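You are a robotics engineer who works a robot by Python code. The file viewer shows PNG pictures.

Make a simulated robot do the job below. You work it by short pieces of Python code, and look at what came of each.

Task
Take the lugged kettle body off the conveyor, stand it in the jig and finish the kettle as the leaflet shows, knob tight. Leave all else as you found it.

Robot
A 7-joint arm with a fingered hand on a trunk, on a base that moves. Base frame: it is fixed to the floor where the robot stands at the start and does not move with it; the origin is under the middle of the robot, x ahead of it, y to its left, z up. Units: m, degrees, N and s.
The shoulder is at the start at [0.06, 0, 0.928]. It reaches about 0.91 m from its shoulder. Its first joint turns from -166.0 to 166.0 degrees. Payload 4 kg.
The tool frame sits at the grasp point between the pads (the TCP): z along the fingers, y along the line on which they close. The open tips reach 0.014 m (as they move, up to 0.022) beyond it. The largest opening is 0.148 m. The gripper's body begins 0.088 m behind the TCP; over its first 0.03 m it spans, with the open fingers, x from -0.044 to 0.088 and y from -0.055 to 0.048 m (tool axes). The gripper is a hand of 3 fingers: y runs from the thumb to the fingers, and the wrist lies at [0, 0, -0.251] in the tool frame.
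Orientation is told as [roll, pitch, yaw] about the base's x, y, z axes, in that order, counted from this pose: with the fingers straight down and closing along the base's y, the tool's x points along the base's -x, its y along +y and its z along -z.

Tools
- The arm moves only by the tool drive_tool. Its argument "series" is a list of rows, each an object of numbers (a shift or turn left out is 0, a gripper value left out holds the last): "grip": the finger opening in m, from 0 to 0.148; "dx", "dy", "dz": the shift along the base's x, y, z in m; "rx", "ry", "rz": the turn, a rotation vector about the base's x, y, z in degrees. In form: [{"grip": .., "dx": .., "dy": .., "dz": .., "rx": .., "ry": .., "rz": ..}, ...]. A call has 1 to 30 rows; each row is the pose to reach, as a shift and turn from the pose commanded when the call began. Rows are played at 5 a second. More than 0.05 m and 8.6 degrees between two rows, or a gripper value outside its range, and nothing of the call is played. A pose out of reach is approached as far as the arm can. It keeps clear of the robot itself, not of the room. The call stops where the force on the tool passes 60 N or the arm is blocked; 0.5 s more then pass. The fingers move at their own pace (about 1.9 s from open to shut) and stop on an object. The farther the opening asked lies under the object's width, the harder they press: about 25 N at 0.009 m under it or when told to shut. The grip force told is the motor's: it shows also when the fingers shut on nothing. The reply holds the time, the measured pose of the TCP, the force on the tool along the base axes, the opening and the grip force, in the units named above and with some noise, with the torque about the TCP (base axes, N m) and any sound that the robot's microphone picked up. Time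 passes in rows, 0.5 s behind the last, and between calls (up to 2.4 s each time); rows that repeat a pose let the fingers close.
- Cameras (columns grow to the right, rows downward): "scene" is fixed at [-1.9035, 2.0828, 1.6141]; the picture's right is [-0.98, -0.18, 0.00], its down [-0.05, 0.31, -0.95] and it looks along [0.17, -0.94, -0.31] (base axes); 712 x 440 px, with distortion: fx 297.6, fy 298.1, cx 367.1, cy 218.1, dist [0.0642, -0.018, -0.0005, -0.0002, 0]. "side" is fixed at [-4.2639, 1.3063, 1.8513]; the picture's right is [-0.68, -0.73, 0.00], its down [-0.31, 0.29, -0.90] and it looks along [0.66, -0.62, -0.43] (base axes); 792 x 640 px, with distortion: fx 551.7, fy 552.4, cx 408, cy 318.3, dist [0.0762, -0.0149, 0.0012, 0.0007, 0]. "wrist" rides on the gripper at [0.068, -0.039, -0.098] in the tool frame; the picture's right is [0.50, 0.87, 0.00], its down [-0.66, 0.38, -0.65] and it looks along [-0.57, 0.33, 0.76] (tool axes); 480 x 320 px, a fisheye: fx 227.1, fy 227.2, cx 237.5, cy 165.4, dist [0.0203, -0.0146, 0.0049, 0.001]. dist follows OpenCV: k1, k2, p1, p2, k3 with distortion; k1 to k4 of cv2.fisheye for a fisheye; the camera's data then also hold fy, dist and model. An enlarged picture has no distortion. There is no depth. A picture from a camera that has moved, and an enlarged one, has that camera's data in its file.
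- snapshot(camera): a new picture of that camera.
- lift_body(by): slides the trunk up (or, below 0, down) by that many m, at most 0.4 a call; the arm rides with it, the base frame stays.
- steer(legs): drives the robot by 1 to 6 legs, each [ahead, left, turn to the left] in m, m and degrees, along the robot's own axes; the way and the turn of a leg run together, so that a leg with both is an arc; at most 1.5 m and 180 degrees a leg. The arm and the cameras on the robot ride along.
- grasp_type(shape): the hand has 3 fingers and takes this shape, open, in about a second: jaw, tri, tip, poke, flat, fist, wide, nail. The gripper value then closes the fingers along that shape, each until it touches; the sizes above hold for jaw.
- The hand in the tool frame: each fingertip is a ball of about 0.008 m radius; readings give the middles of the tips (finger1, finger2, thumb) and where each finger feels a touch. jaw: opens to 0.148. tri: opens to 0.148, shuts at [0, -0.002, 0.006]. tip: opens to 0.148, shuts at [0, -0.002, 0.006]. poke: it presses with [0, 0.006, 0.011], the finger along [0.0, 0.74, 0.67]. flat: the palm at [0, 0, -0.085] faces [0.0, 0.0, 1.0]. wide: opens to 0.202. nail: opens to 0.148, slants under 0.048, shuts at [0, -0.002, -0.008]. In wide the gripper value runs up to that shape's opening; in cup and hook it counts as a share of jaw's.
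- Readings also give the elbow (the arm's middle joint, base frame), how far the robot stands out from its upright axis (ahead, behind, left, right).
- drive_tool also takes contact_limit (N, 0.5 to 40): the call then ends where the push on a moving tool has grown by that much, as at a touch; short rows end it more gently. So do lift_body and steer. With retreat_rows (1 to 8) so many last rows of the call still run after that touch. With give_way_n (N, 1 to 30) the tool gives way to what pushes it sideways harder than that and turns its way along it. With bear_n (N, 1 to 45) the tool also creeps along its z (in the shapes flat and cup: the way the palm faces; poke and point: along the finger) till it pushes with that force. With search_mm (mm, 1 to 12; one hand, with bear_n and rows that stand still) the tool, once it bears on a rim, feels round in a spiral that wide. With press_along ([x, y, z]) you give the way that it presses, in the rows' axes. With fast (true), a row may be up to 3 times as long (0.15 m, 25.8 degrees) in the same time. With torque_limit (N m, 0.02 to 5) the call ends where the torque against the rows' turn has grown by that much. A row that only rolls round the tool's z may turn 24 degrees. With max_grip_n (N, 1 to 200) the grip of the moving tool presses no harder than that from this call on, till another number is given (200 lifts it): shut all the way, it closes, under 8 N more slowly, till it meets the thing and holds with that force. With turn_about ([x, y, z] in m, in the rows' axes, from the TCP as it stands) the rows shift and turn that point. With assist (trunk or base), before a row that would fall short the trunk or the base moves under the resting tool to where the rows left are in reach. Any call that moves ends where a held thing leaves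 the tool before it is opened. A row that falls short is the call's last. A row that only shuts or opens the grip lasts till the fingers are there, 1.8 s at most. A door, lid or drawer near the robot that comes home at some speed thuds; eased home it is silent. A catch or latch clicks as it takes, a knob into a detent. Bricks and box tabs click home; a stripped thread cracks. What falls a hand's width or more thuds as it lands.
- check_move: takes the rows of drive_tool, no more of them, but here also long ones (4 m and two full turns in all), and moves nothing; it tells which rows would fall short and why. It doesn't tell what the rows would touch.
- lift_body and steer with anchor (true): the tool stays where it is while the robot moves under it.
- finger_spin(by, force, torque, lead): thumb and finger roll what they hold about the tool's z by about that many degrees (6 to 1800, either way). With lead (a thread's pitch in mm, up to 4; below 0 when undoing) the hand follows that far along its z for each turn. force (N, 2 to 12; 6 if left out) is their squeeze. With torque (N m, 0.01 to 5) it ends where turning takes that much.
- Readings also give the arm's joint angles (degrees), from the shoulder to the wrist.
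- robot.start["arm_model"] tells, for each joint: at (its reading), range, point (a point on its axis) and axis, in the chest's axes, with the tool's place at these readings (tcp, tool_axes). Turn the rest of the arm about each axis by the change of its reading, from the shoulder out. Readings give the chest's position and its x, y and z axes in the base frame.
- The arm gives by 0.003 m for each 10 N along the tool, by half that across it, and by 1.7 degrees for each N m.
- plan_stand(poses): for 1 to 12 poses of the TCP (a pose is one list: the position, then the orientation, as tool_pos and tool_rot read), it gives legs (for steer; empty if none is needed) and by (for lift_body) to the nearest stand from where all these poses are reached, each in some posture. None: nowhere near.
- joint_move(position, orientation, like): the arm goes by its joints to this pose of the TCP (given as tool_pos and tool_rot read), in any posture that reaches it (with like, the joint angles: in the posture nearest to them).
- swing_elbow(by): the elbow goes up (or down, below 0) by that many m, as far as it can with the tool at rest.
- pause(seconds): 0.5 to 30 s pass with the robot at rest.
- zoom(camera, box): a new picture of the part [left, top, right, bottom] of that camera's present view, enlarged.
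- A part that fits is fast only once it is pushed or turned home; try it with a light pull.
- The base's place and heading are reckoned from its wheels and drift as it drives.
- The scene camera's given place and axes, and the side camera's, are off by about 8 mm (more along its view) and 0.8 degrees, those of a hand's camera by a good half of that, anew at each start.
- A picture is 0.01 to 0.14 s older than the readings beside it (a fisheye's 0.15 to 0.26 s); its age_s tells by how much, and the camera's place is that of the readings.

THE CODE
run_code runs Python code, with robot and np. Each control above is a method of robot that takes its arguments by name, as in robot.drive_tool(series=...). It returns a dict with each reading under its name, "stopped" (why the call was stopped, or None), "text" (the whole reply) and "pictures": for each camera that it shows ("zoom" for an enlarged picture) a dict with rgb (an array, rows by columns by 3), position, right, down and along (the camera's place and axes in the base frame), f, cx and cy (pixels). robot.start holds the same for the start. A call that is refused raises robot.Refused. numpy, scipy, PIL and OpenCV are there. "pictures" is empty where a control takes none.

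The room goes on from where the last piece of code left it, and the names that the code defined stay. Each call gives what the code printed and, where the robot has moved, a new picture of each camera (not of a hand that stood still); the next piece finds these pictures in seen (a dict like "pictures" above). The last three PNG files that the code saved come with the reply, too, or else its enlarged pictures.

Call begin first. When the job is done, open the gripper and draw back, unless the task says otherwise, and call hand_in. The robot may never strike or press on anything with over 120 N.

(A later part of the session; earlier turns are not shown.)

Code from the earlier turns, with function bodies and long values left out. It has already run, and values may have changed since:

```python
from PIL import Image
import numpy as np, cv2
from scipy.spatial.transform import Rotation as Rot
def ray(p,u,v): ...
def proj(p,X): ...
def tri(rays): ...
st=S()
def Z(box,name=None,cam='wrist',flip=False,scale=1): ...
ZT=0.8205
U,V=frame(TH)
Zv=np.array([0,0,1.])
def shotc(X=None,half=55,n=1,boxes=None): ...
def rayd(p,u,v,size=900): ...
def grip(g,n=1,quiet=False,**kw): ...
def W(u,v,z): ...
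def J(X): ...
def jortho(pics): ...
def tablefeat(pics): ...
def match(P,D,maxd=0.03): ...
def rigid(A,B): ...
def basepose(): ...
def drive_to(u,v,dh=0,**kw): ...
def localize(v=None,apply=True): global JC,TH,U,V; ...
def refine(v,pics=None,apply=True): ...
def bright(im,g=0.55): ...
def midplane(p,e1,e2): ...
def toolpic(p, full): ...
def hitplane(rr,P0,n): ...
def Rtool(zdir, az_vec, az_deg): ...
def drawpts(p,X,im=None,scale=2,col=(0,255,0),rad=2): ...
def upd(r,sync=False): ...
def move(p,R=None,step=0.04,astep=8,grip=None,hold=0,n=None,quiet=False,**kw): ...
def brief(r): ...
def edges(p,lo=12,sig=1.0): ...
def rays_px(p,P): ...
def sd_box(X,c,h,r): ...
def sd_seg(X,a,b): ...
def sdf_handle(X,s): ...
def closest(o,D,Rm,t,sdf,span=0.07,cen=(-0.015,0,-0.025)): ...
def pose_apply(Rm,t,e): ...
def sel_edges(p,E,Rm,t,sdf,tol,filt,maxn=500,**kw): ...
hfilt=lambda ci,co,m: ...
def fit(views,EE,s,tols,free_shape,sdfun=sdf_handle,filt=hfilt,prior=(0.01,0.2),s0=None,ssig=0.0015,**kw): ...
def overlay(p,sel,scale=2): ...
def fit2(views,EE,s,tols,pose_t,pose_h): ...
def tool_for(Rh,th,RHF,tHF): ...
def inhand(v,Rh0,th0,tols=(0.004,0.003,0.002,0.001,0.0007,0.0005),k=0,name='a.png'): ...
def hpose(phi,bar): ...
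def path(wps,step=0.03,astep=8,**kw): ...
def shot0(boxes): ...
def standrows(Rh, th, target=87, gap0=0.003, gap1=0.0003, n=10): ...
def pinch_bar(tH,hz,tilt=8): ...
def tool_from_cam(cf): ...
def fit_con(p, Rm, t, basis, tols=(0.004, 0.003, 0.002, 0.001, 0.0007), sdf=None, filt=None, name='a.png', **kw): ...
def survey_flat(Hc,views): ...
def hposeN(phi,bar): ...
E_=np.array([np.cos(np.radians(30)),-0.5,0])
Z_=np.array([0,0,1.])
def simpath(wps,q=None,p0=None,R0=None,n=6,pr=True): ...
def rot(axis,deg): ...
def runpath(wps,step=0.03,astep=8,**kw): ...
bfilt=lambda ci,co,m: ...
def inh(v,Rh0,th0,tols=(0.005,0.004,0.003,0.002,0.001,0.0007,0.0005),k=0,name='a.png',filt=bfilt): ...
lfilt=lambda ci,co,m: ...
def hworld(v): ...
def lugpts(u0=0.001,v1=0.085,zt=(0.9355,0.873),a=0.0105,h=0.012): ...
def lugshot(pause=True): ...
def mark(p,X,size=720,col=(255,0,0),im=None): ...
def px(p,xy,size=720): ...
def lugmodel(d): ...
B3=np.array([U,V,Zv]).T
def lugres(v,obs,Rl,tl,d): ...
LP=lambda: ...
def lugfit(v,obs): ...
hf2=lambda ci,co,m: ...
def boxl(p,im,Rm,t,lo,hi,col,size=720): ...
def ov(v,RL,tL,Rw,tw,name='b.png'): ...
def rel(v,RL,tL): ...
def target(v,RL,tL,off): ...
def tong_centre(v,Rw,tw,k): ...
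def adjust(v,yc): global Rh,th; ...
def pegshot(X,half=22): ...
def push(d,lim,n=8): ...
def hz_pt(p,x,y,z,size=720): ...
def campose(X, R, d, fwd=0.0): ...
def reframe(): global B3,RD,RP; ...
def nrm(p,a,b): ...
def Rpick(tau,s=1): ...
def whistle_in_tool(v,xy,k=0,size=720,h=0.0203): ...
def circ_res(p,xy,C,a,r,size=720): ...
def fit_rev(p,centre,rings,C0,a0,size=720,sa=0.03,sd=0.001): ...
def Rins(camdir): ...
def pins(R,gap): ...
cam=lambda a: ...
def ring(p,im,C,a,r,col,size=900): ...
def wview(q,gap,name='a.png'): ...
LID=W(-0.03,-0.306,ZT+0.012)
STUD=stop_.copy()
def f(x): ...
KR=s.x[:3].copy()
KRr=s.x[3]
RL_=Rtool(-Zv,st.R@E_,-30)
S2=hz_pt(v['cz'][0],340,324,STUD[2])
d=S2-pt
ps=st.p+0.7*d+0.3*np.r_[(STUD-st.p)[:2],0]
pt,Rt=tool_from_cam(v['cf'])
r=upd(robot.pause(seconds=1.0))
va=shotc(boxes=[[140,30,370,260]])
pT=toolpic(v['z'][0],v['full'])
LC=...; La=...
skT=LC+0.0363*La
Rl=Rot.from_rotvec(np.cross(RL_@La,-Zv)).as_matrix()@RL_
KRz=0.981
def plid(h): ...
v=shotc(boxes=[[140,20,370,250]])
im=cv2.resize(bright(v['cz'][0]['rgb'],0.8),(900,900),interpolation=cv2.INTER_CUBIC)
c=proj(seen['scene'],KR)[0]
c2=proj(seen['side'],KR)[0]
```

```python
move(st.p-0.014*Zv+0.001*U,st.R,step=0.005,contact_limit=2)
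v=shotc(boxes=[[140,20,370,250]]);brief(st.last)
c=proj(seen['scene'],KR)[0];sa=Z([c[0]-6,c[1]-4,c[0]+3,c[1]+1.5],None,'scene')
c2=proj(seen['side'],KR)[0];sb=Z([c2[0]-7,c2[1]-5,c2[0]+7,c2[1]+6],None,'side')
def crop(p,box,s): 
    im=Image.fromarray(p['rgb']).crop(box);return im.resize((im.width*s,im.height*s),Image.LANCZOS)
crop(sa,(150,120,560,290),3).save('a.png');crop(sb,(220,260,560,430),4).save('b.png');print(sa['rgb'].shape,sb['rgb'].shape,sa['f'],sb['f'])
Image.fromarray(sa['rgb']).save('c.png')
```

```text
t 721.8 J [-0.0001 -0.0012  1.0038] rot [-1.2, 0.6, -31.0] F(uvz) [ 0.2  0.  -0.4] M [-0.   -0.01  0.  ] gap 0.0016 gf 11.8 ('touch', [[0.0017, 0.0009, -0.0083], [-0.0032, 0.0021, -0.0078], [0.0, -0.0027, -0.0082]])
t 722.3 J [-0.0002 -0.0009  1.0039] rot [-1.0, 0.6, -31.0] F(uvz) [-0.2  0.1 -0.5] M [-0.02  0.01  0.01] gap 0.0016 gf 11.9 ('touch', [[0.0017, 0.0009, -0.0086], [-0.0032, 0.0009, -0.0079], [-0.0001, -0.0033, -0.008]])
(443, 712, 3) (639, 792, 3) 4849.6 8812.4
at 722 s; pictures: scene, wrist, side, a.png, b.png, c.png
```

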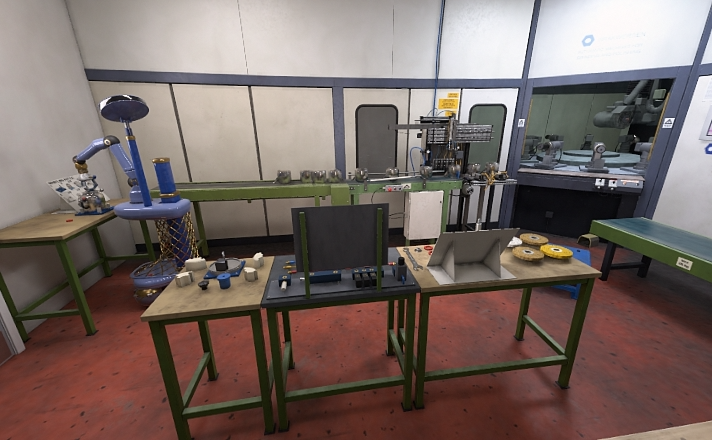

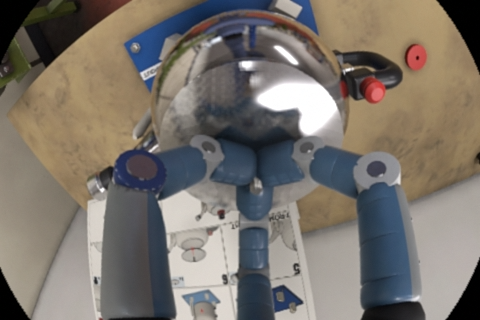

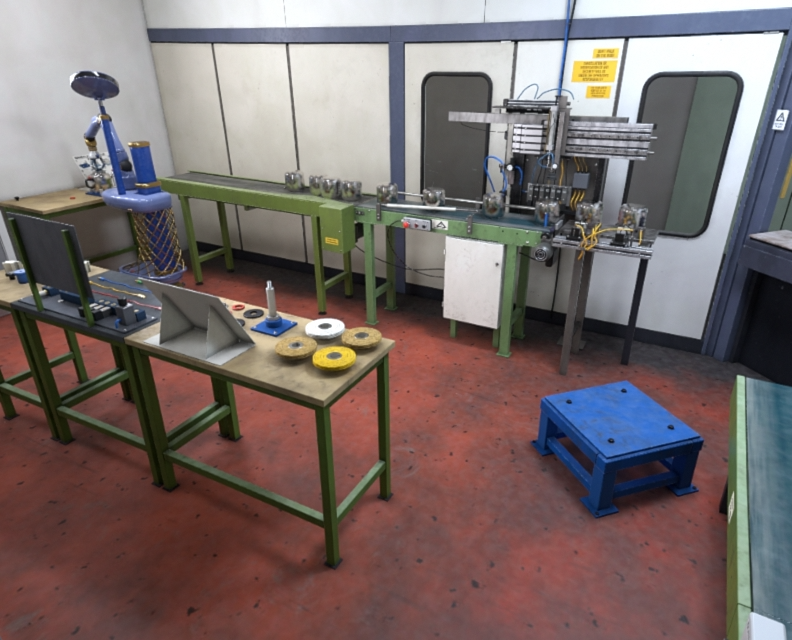

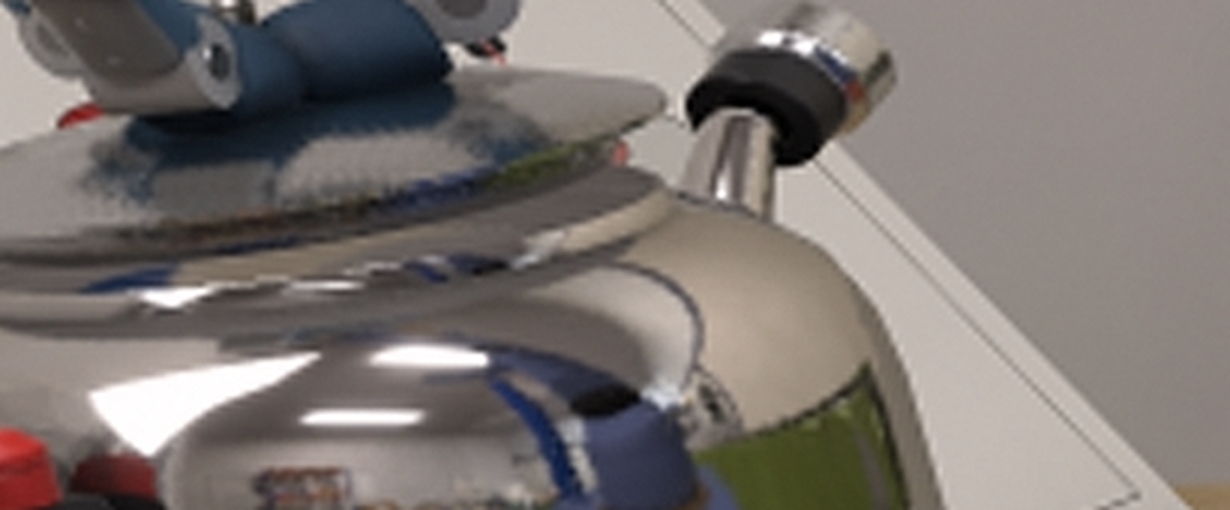

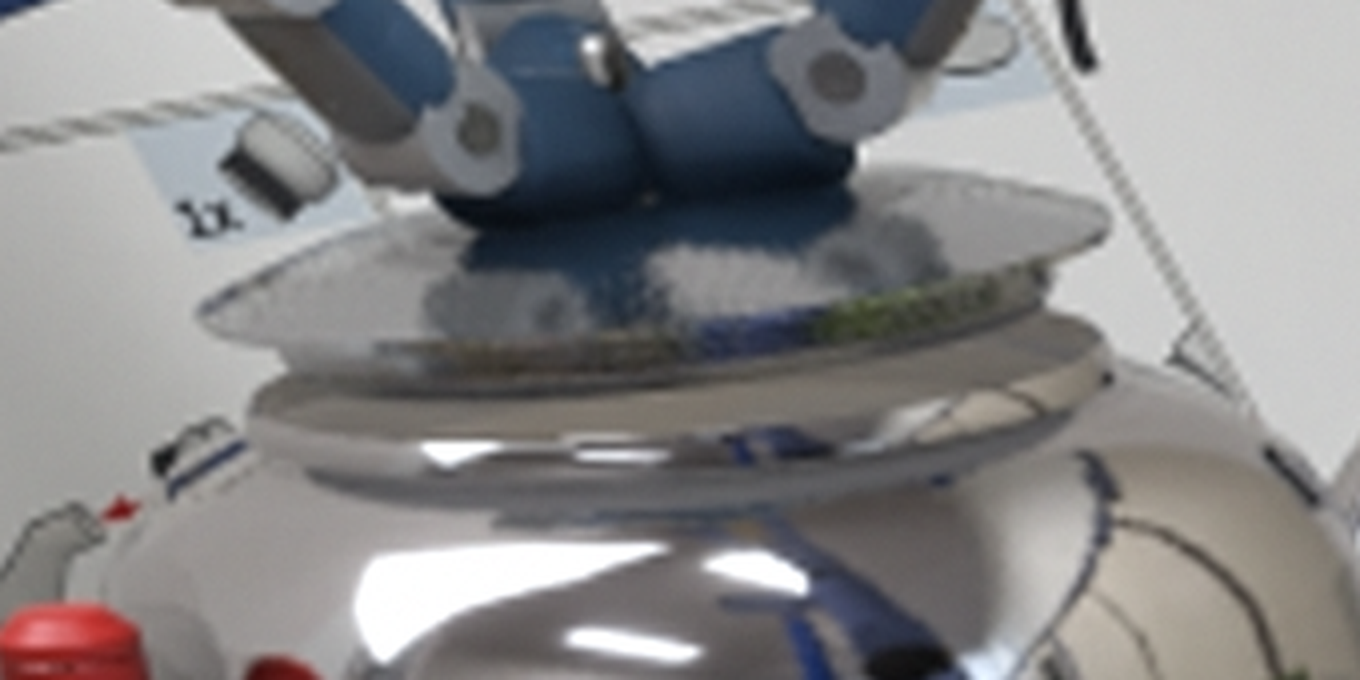

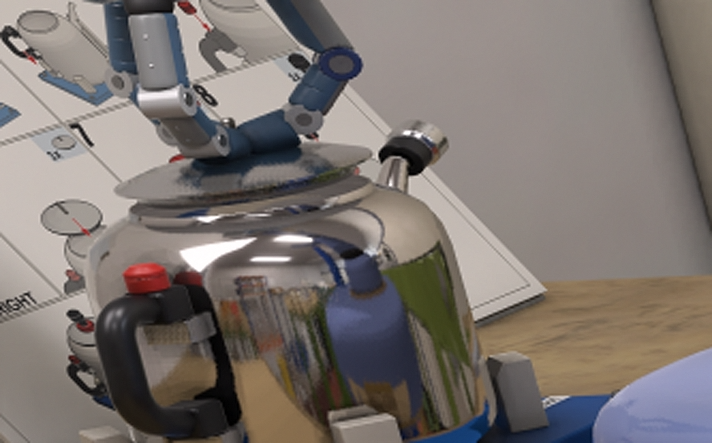

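```python
def latoff(p,a,b):
    # horizontal offset of b from a across the line of sight
    da=ray(p,*a)[1];db=ray(p,*b)[1];n=np.cross(Zv,da);n/=np.linalg.norm(n);D=np.linalg.norm(KR-p['position'])
    return np.round(n@B3,2),round(float((db-da)@n*D*1000),2),round(float((db-da)[2]*D*1000),2)
print(latoff(sb,(220+653/4,260+268/4),(220+678/4,260+374/4)))
print(latoff(sa,((114+373)/2,(190+154)/2),((131+373)/2,(210+183)/2)))
print(latoff(sb,(220+597/4,260+50/4),(220+653/4,260+268/4)))
im=cv2.resize(bright(v['cz'][0]['rgb'],0.8),(900,900),interpolation=cv2.INTER_CUBIC);Image.fromarray(im).save('a.png')
crop(sa,(100,130,400,240),4).save('b.png')
```

```text
(array([0.56, 0.83, 0.  ]), -0.05, -13.05)
(array([0.83, 0.55, 0.  ]), -0.6, -13.07)
(array([0.56, 0.83, 0.  ]), -0.62, -26.82)
at 722 s; pictures: a.png, b.png
```

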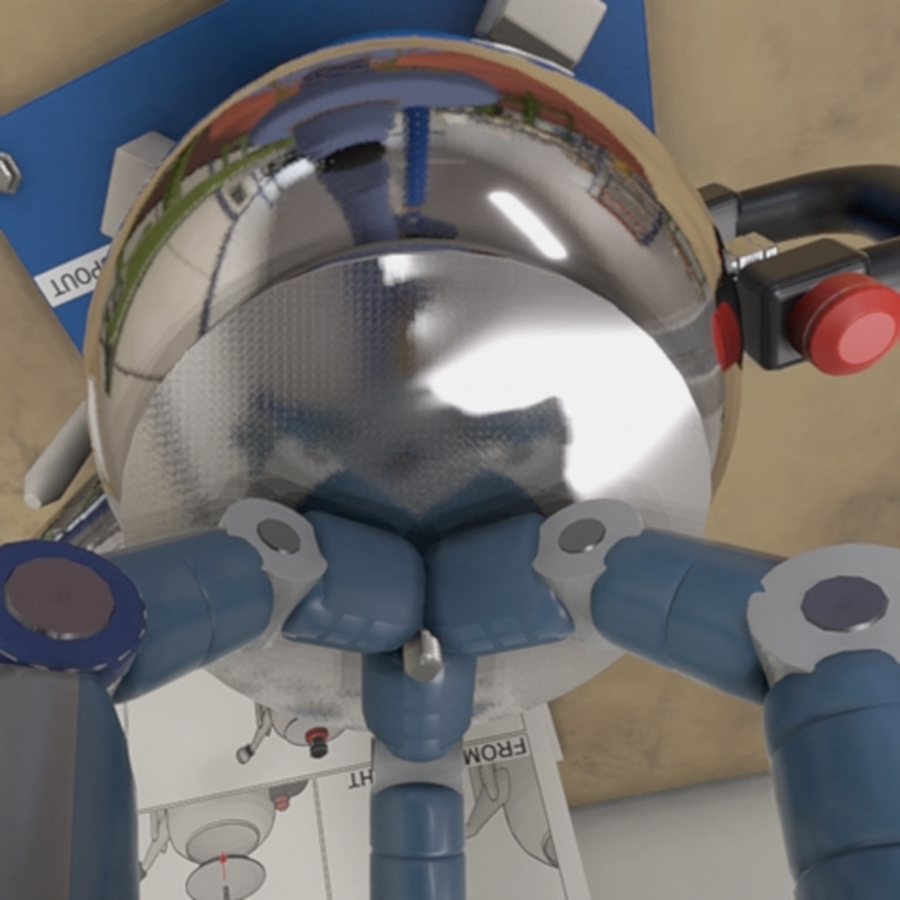

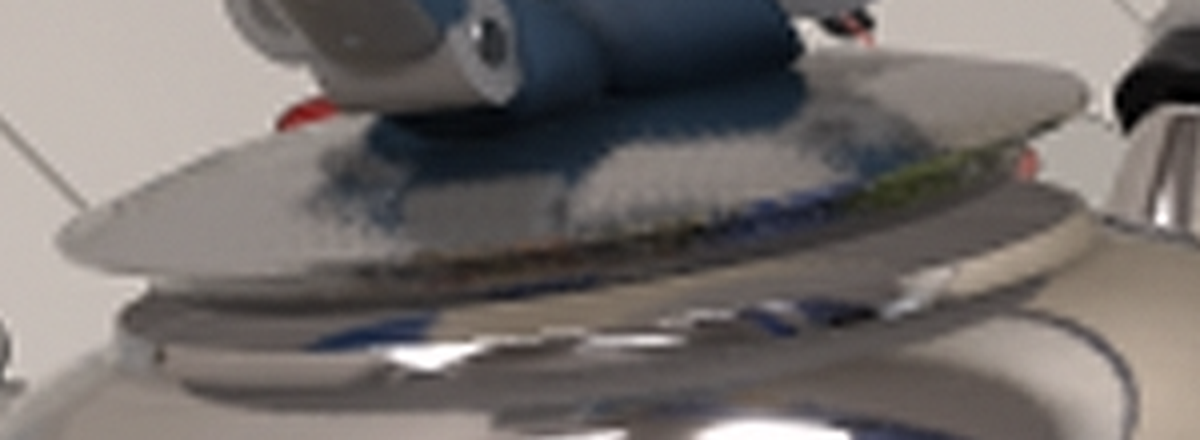

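```python
move(st.p+(Rl-RL_)@skT-0.002*Zv,RL_,n=2)
r=move(st.p-0.016*Zv,st.R,step=0.0015,contact_limit=2.5)
v=shotc(boxes=[[140,20,370,250]]);brief(st.last)
sa=Z([c[0]-6,c[1]-4,c[0]+3,c[1]+1.5],None,'scene');sb=Z([c2[0]-7,c2[1]-5,c2[0]+7,c2[1]+6],None,'side')
crop(sa,(100,130,400,240),4).save('a.png');crop(sb,(220,260,560,430),4).save('b.png')
```

```text
t 723.0 J [-0.0003 -0.0002  1.003 ] rot [0.1, 0.3, -30.9] F(uvz) [-0.6  0.3 -1.8] M [ 0.04 -0.03  0.02] gap 0.0016 gf 12.3 ('touch', [[0.0021, 0.0012, -0.0081], [-0.0034, 0.001, -0.0084], [-0.0004, -0.0028, -0.0078]])
t 725.5 J [-0.0016 -0.0008  0.9916] rot [0.1, 0.3, -30.9] F(uvz) [-0.5 -0.7  1.8] M [ 0.01 -0.    0.03] gap 0.002 gf 11.7 ('touch', [[0.0024, 0.0016, -0.0072], [-0.0036, 0.0014, -0.007], [-0.0002, -0.0025, -0.0078]])
  >> ["stopped in row 10: the force on the tool changed by as much as was asked; the commanded pose now lies on the row's line, as far along as the tool got"]
t 726.0 J [-0.0016 -0.0008  0.9916] rot [0.1, 0.3, -30.9] F(uvz) [-0.6 -0.2  0.7] M [ 0.02 -0.03 -0.01] gap 0.002 gf 12.1 ('touch', [[0.002, 0.0008, -0.0075], [-0.003, 0.0012, -0.0067], [-0.0001, -0.0038, -0.0081]])
at 726 s; pictures: scene, wrist, side, a.png, b.png
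```

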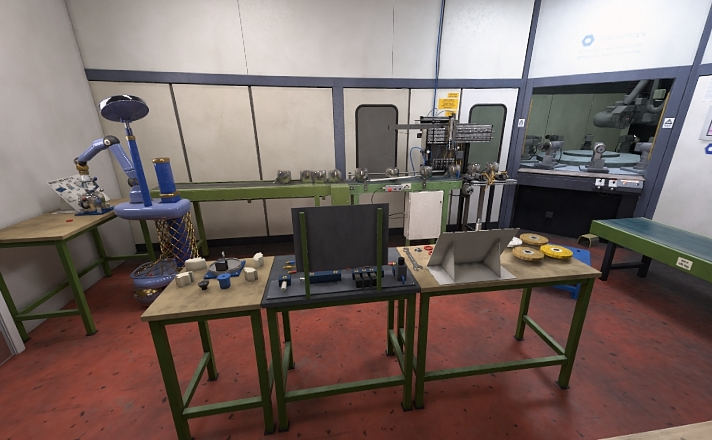

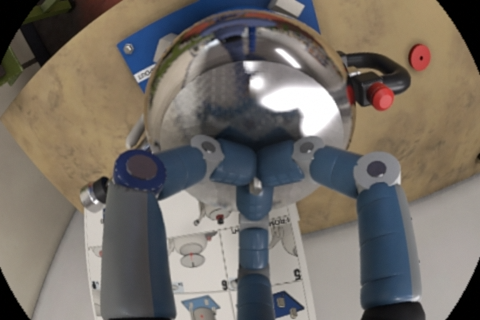

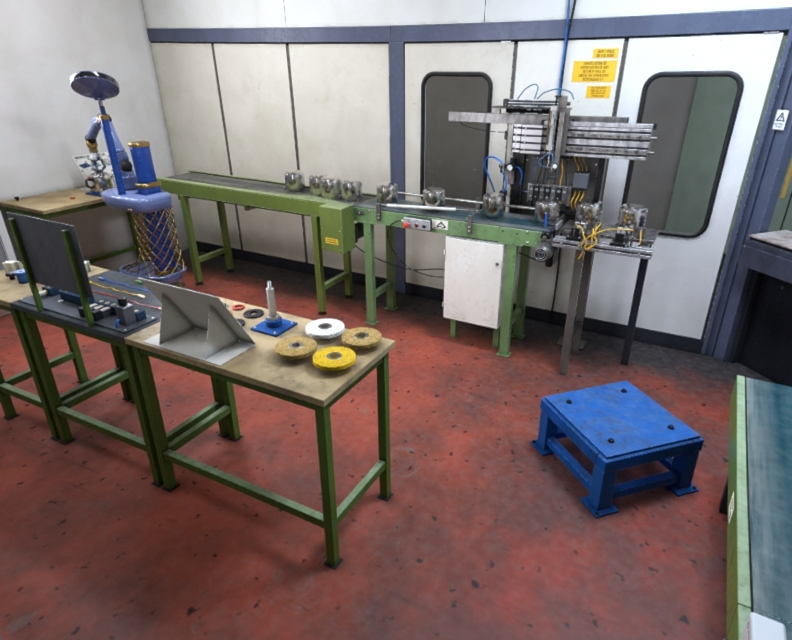

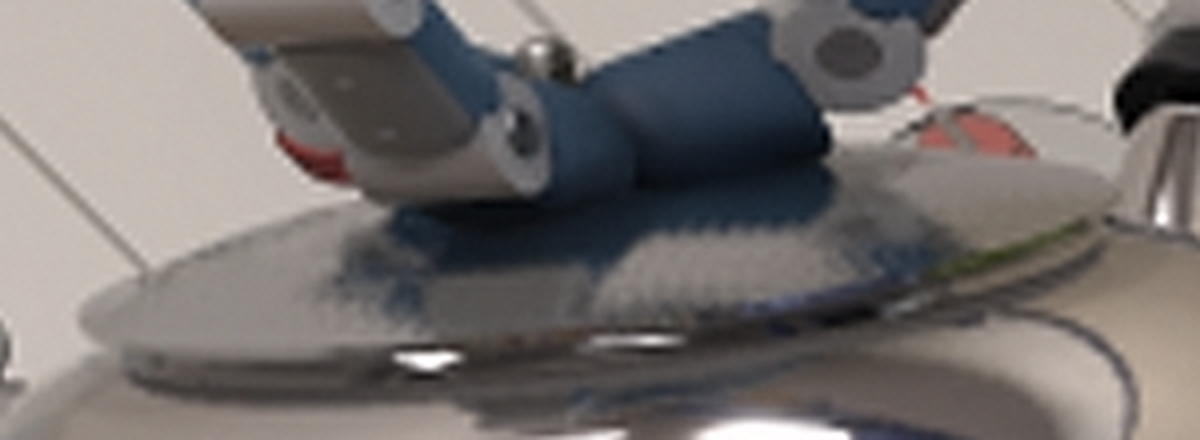

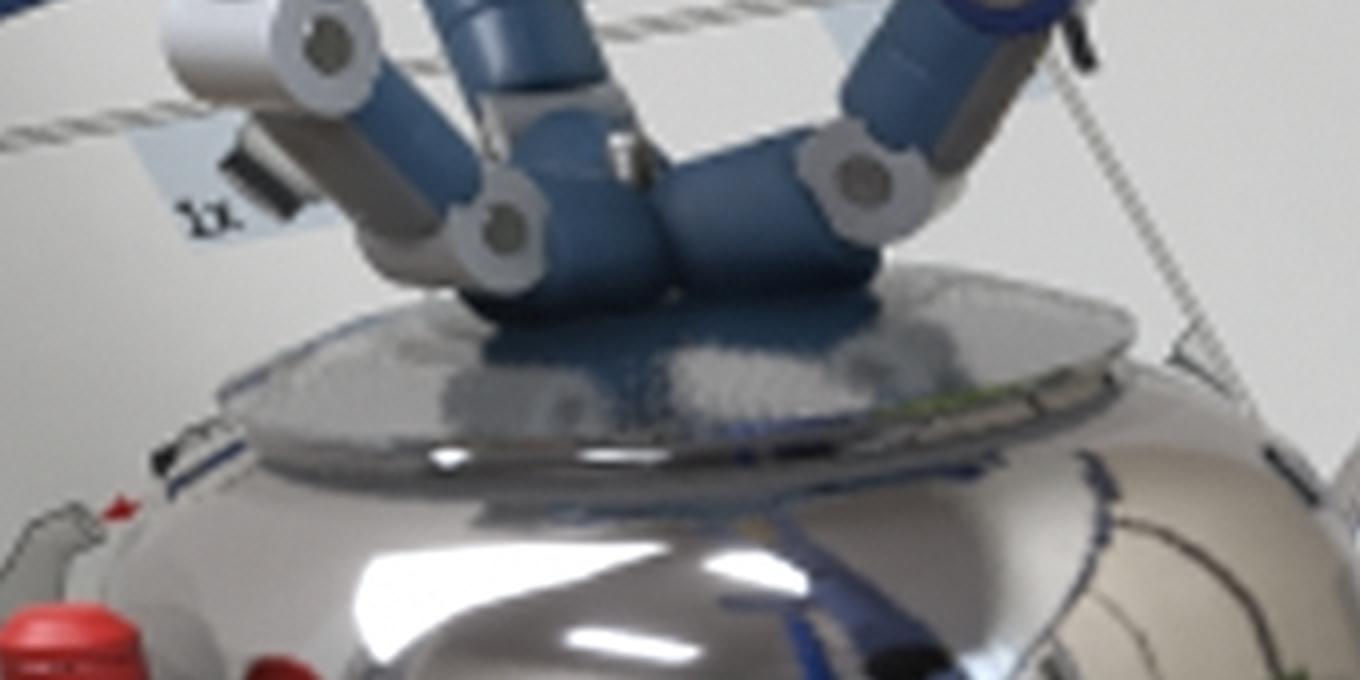

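```python
def press_steps(dirv,step=0.0012,n=10,fmax=17):
    for i in range(n):
        r=move(st.p+step*dirv,st.R,n=2,hold=2,quiet=True)
        F=np.array(r.get('mean force',r['force']));print(J(r['tool_pos']),np.round(F@B3,1),r['grasp_force'],r['finger_gap'],[l for l in r['text'].split('\n') if 'heard' in l],r['stopped'])
        if 'heard' in r['text'] or -F@dirv>fmax or r['stopped']: break
    return r
r=press_steps(-Zv)
sa=Z([c[0]-6,c[1]-4,c[0]+3,c[1]+1.5],None,'scene');sb=Z([c2[0]-7,c2[1]-5,c2[0]+7,c2[1]+6],None,'side')
crop(sa,(100,130,400,240),4).save('a.png');crop(sb,(220,260,560,430),4).save('b.png')
```

```text
[-0.0014 -0.0007  0.9914] [-0.4  0.3  2.9] 12.2 0.0024 [] None
[-0.0018 -0.0007  0.9911] [ 1.5 -0.7  5.5] 12.1 0.0026 [] None
[-0.0005  0.0004  0.9906] [-0.   0.2  5.7] 11.9 0.0028 [] None
[-0.0004  0.0004  0.9904] [-0.3 -0.4  8. ] 11.6 0.0034 [] None
[-0.0004  0.0001  0.9903] [-0.   1.9 10.9] 12.2 0.0034 [] None
[-0.0004  0.0002  0.9901] [-0.9  0.4 13.2] 11.8 0.0031 [] None
[-0.0001  0.0004  0.9914] [-0.8  0.5 16.5] 12.4 0.0035 ['heard: snap'] None
at 732 s; pictures: scene, wrist, side, a.png, b.png
```

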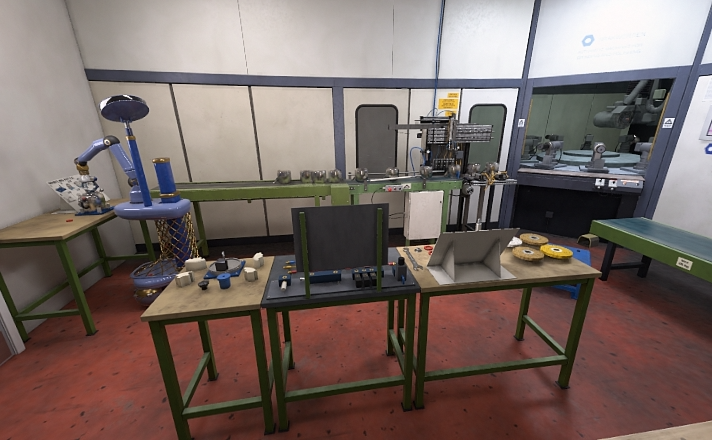

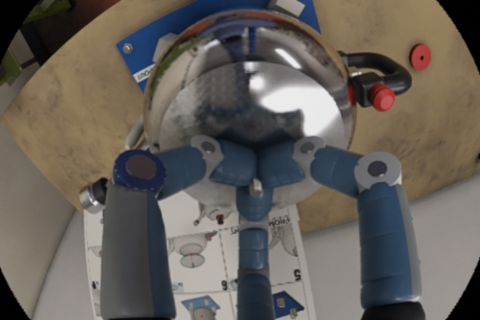

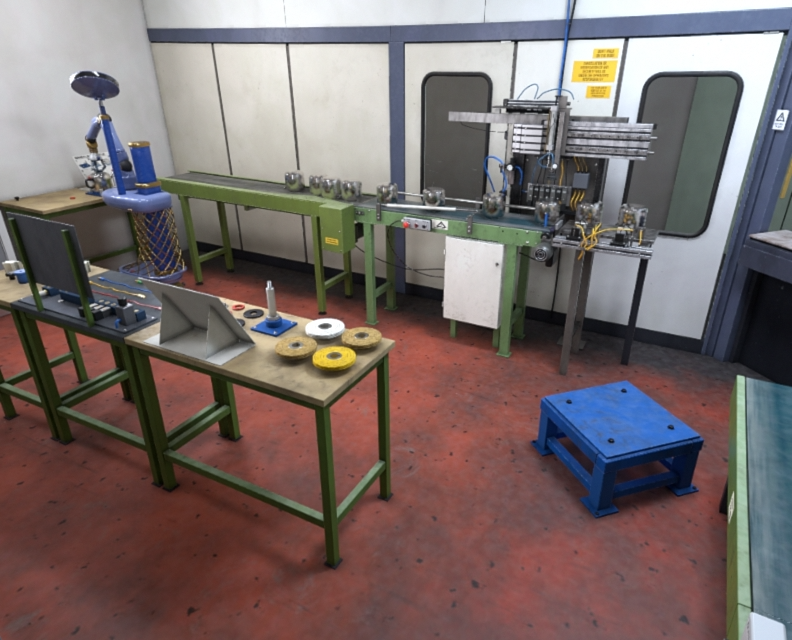

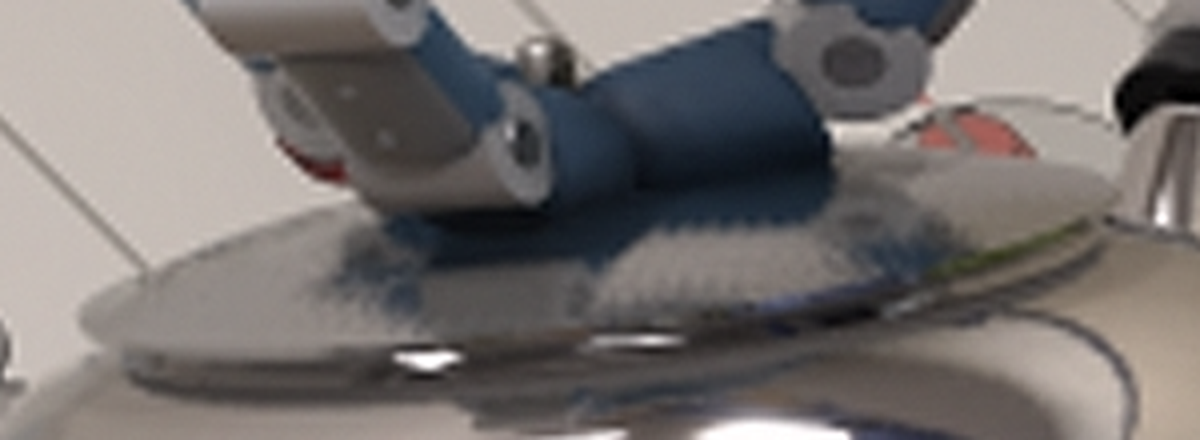

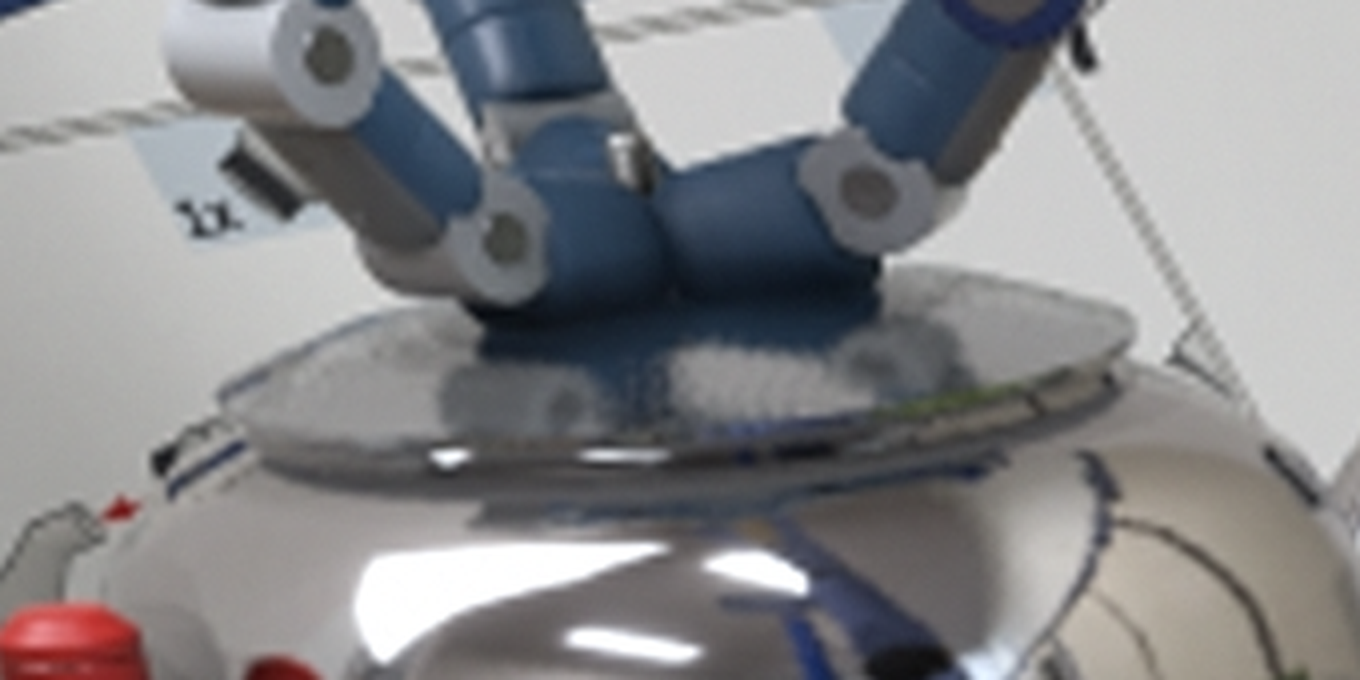

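```python
move(st.p+0.006*Zv,st.R,n=4,hold=1)
for i in range(5):
    r=move(st.p+0.001*Zv,st.R,n=2,hold=2,quiet=True)
    F=np.array(r.get('mean force',r['force']));print(J(r['tool_pos']),np.round(F@B3,1),r['grasp_force'],[l for l in r['text'].split('\n') if 'heard' in l],r['stopped'])
    if F[2]<-2.0: break
move(st.p-0.001*Zv,st.R,n=2,hold=2)
STK=np.array(st.last['tool_pos']);print(J(STK))
r=robot.drive_tool(series=[{'grip':0.01},{'grip':0.03},{'grip':0.03}]);upd(r);brief(r)
move(st.p+0.05*Zv,st.R,step=0.02)
STK[2]=1.009
q1=pegshot(STK,30)
Image.fromarray(mark(q1['cz'][0],[STK])).save('a.png')
sa=Z([c[0]-6,c[1]-4,c[0]+3,c[1]+1.5],'b.png','scene')
```

```text
t 733.3 J [-0.0008  0.0005  0.9912] rot [0.1, 0.2, -31.0] F(uvz) [-0.4  0.   3.7] M [-0.   -0.01 -0.01] gap 0.0026 gf 12.0 ('touch', [[0.002, 0.0006, -0.007], [-0.0028, 0.0017, -0.0066], [0.0001, -0.0037, -0.0081]])
[-0.0009  0.0005  0.9913] [-0.1 -0.4  2.9] 11.9 [] None
[-0.0009  0.0005  0.9915] [-0.1 -0.5  1.1] 11.6 [] None
[-0.0014 -0.0001  0.9933] [-0.4 -0.1 -2.4] 12.3 [] None
t 736.9 J [-0.0013  0.      0.9932] rot [0.0, 0.2, -30.9] F(uvz) [ 0.4  0.1 -0.3] M [ 0.01 -0.04  0.01] gap 0.0017 gf 11.9 ('touch', [[0.001, 0.0024, -0.0074], [-0.003, 0.002, -0.0066], [0.0002, -0.0025, -0.0091]])
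[-0.0013  0.      0.9932]
t 738.9 J [-0.0014  0.      0.9932] rot [0.0, 0.2, -30.9] F(uvz) [-0.1 -0.1  0.4] M [ 0.01  0.01 -0.01] gap 0.0294 gf 0.0
t 739.9 J [-0.0014  0.0006  1.0434] rot [0.0, 0.2, -30.9] F(uvz) [ 0.8 -0.3 -0.7] M [ 0.04 -0.   -0.01] gap 0.0297 gf 0.2
at 740 s; pictures: scene, wrist, side, a.png, b.png
```

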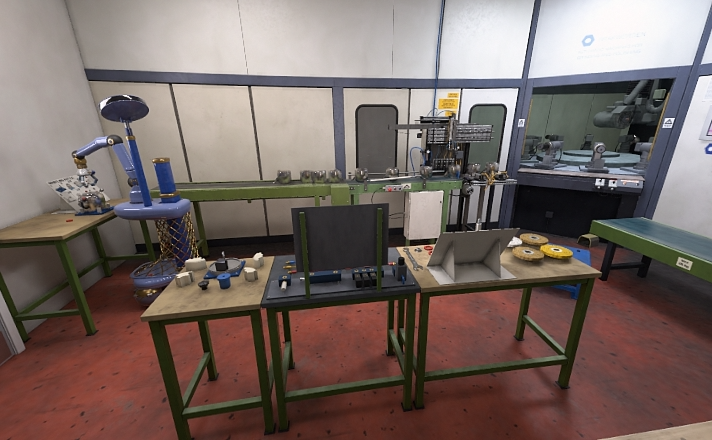

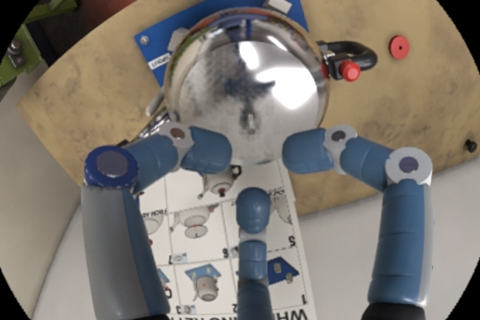

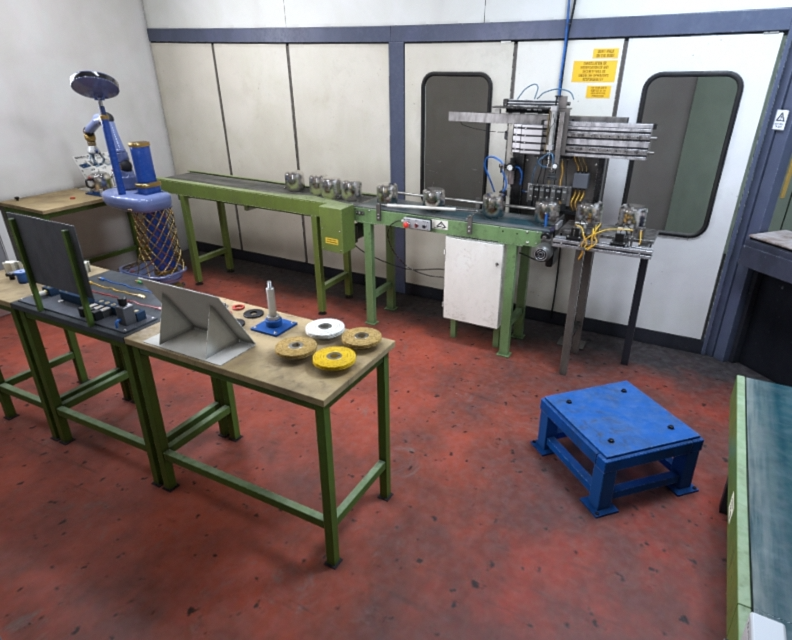

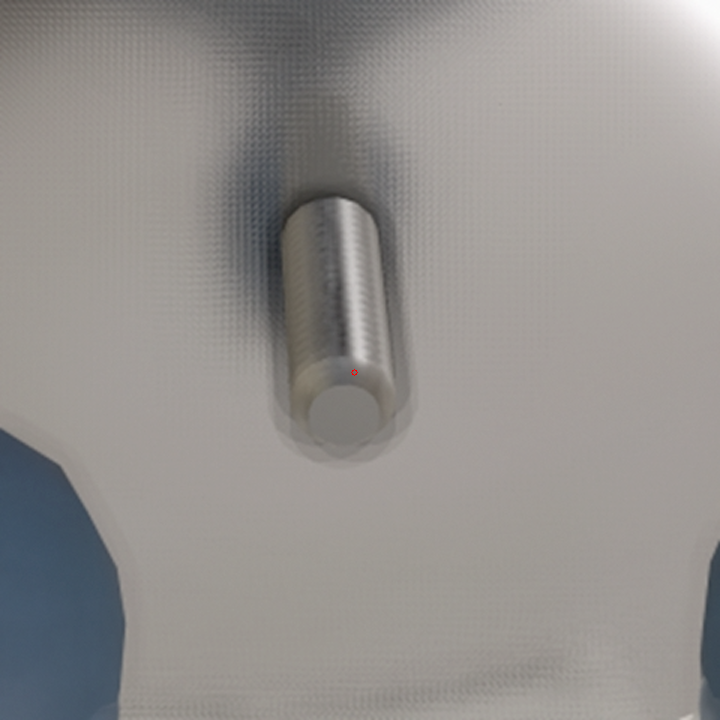

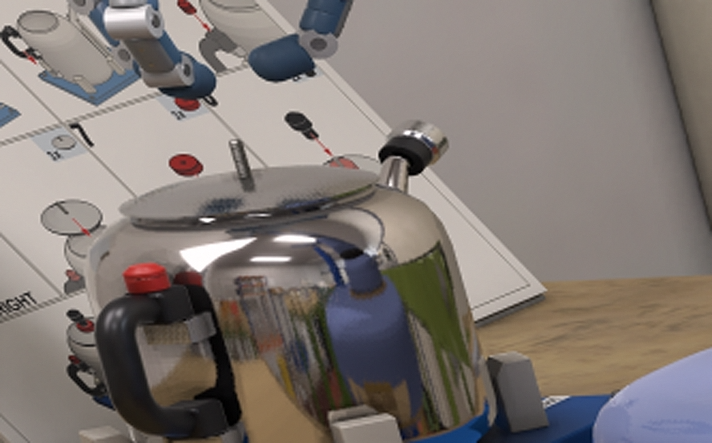

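```python
Rb=rot(Zv,-100)@st.R
runpath([(st.p,Rb)]);q2=pegshot(STK,30)
DISC=W(0.0355,0.2385,ZT+0.007)
runpath([(W(0.02,0.2,1.05),Rb),(DISC+0.05*Zv,Rb)],step=0.03)
grip(0.048,quiet=True)
d1=pegshot(DISC,36)
Rc=rot(Zv,100)@Rb
runpath([(st.p,Rc)]);d2=pegshot(DISC,36)
Image.fromarray(mark(q2['cz'][0],[STK])).save('a.png')
Image.fromarray(np.hstack([mark(q['cz'][0],[DISC]) for q in (d1,d2)])).save('b.png')
```

```text
t 743.5 J [-0.0013 -0.0009  1.0412] rot [-0.2, -0.1, -131.2] F(uvz) [-0.3  0.2  0.3] M [-0.02 -0.    0.  ] gap 0.0297 gf 0.0
t 747.0 J [0.0356 0.2381 0.8776] rot [-0.1, -0.2, -130.9] F(uvz) [ 0.9 -0.5  0.4] M [0.04 0.01 0.01] gap 0.0297 gf 0.0
t 751.1 J [0.0354 0.2406 0.8764] rot [0.2, -0.1, -30.8] F(uvz) [-0.4  0.4 -0.1] M [ 0.03 -0.02  0.01] gap 0.0488 gf 0.2
at 752 s; pictures: scene, wrist, side, a.png, b.png
```

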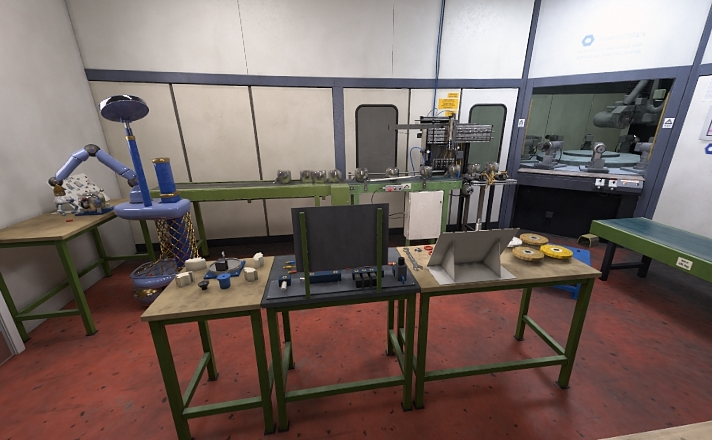

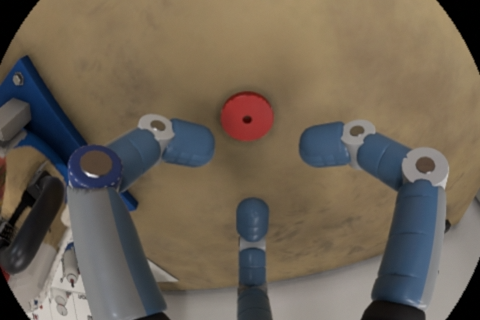

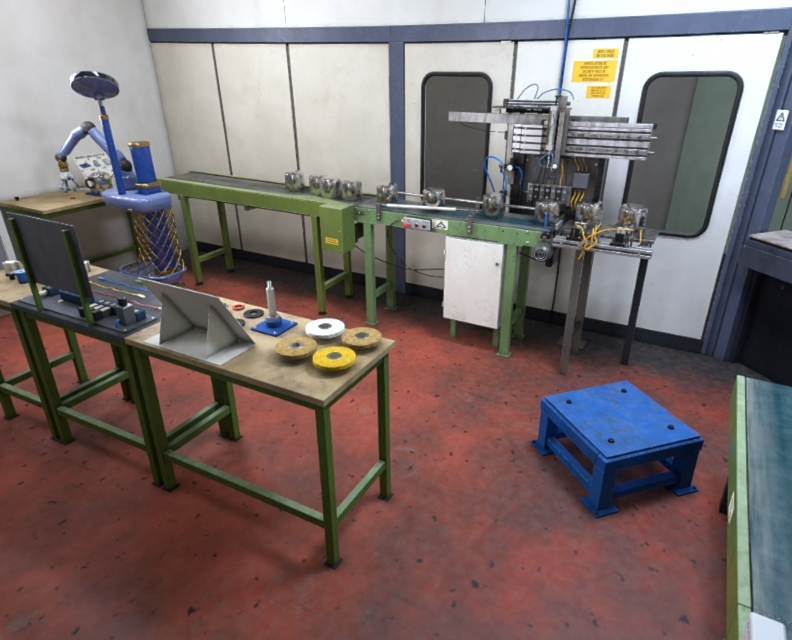

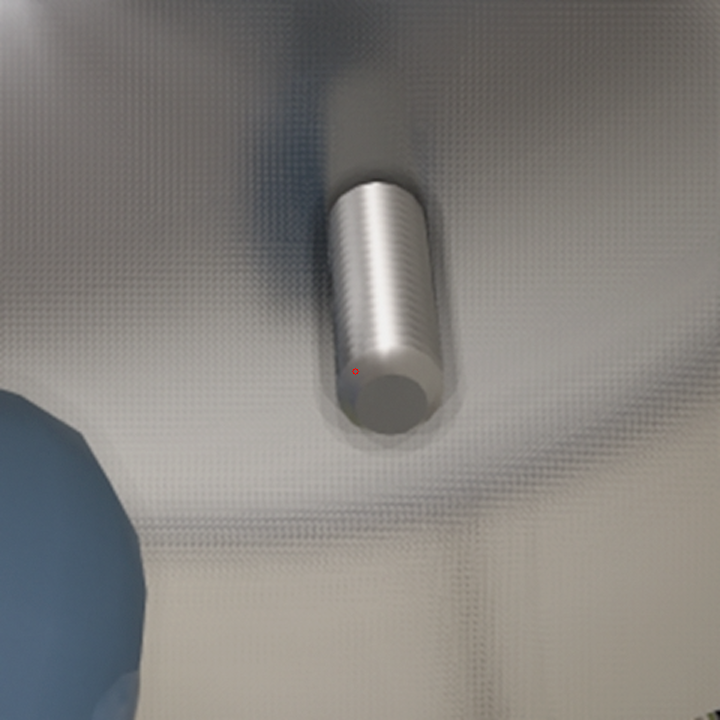

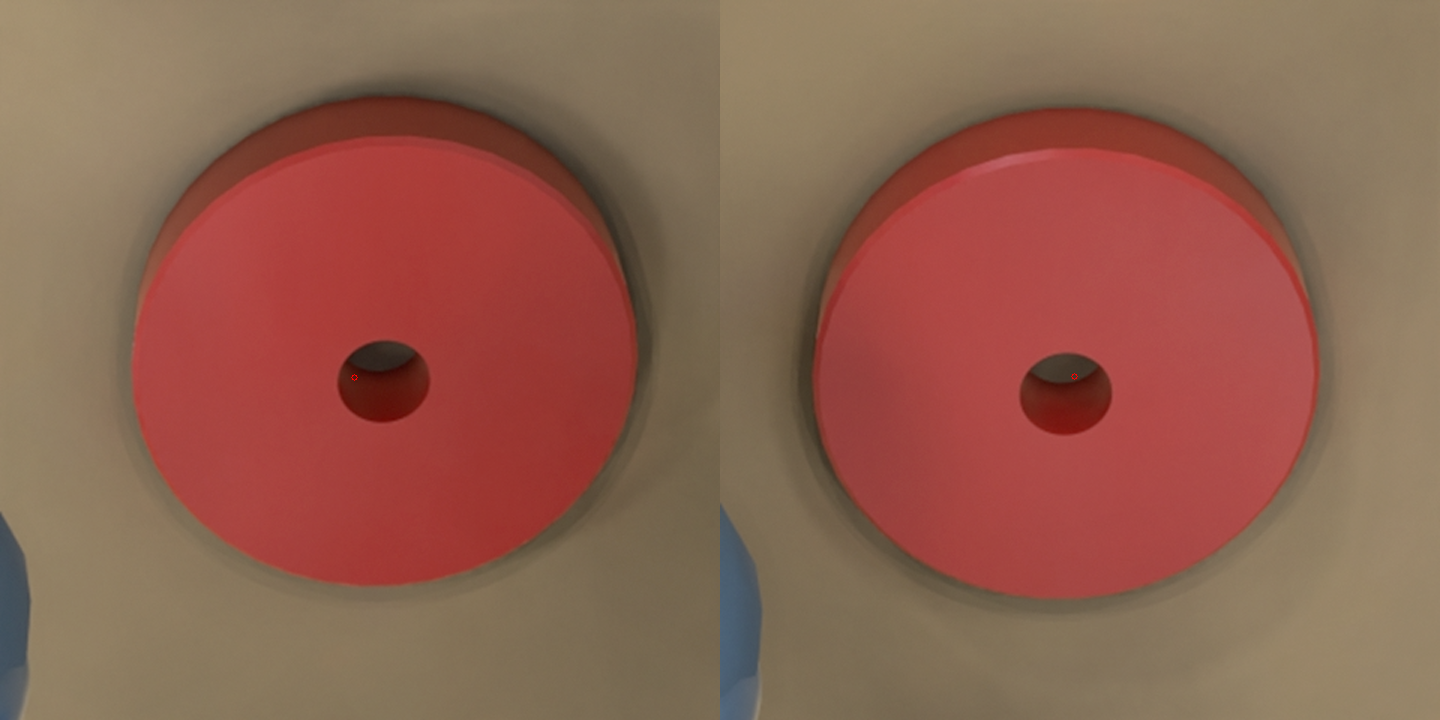

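```python
STK2,e_=tri([rayd(q1['cz'][0],344,414,720),rayd(q2['cz'][0],391,404,720)]);print('stud',J(STK2),e_)
D2,e_=tri([rayd(d1['cz'][0],384,381,720),rayd(d2['cz'][0],346,394,720)]);print('disc',J(D2),e_)
p=d2['cz'][0];dd=lambda a,b,z=D2[2]:np.linalg.norm(hz_pt(p,*a,z)-hz_pt(p,*b,z))
print('hole',dd((300,394),(392,394)),'dia',dd((94,375),(599,375)))
o,d=rayd(p,346,383,720);far=hz_pt(p,346,435,D2[2]);s=np.linalg.norm((far-o)[:2])/np.hypot(*d[:2]);print('thick',D2[2]-(o+d*s)[2])
pd=D2.copy();pd[2]=ZT
Rd=Rtool(-Zv,st.R@E_,-30)
move(pd+0.014*Zv,Rd,step=0.015)
r=move(pd-0.005*Zv,Rd,step=0.002,contact_limit=3)
v=shotc(boxes=[[185,95,325,235]]);print(st.last['fingertips']);brief(st.last)
pt,Rt=tool_from_cam(v['cf']);c_=pt+Rt@np.mean(st.last['fingertips'],axis=0);c_[2]=D2[2]
Image.fromarray(mark(v['cz'][0],[c_],size=900,col=(0,255,0))).save('a.png')
```

```text
stud [-0.     -0.0013  1.0112] [0.0003, 0.0003]
disc [0.0371 0.2371 0.8271] [0.0003, 0.0003]
hole 0.006965219289631581 dia 0.03798023198910547
thick 0.007905519082533674
t 752.6 J [0.0385 0.2377 0.8336] rot [0.1, 0.0, -31.1] F(uvz) [-0.1 -0.2 -1. ] M [0.01 0.01 0.01] gap 0.0487 gf 0.1
t 755.0 J [0.0364 0.2375 0.8195] rot [0.2, -0.1, -31.1] F(uvz) [0.1 0.3 1. ] M [ 0.02 -0.05 -0.01] gap 0.0484 gf 0.1 ('touch', [[0.0247, 0.011, 0.0004], [-0.024, 0.013, 0.0002], None])
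  >> ["stopped in row 10: the force on the tool changed by as much as was asked; the commanded pose now lies on the row's line, as far along as the tool got"]
[[0.0278, 0.0162, -0.0078], [-0.0279, 0.0159, -0.0077], [-0.0003, -0.0323, -0.0088]]
t 755.6 J [0.0364 0.2375 0.8195] rot [0.2, -0.1, -31.1] F(uvz) [-0.1 -0.2  1.2] M [-0.02 -0.02 -0.03] gap 0.0484 gf 0.0 ('touch', [[0.0265, 0.0106, 0.0008], [-0.0244, 0.0132, -0.0001], None])
at 756 s; pictures: scene, wrist, side, a.png
```

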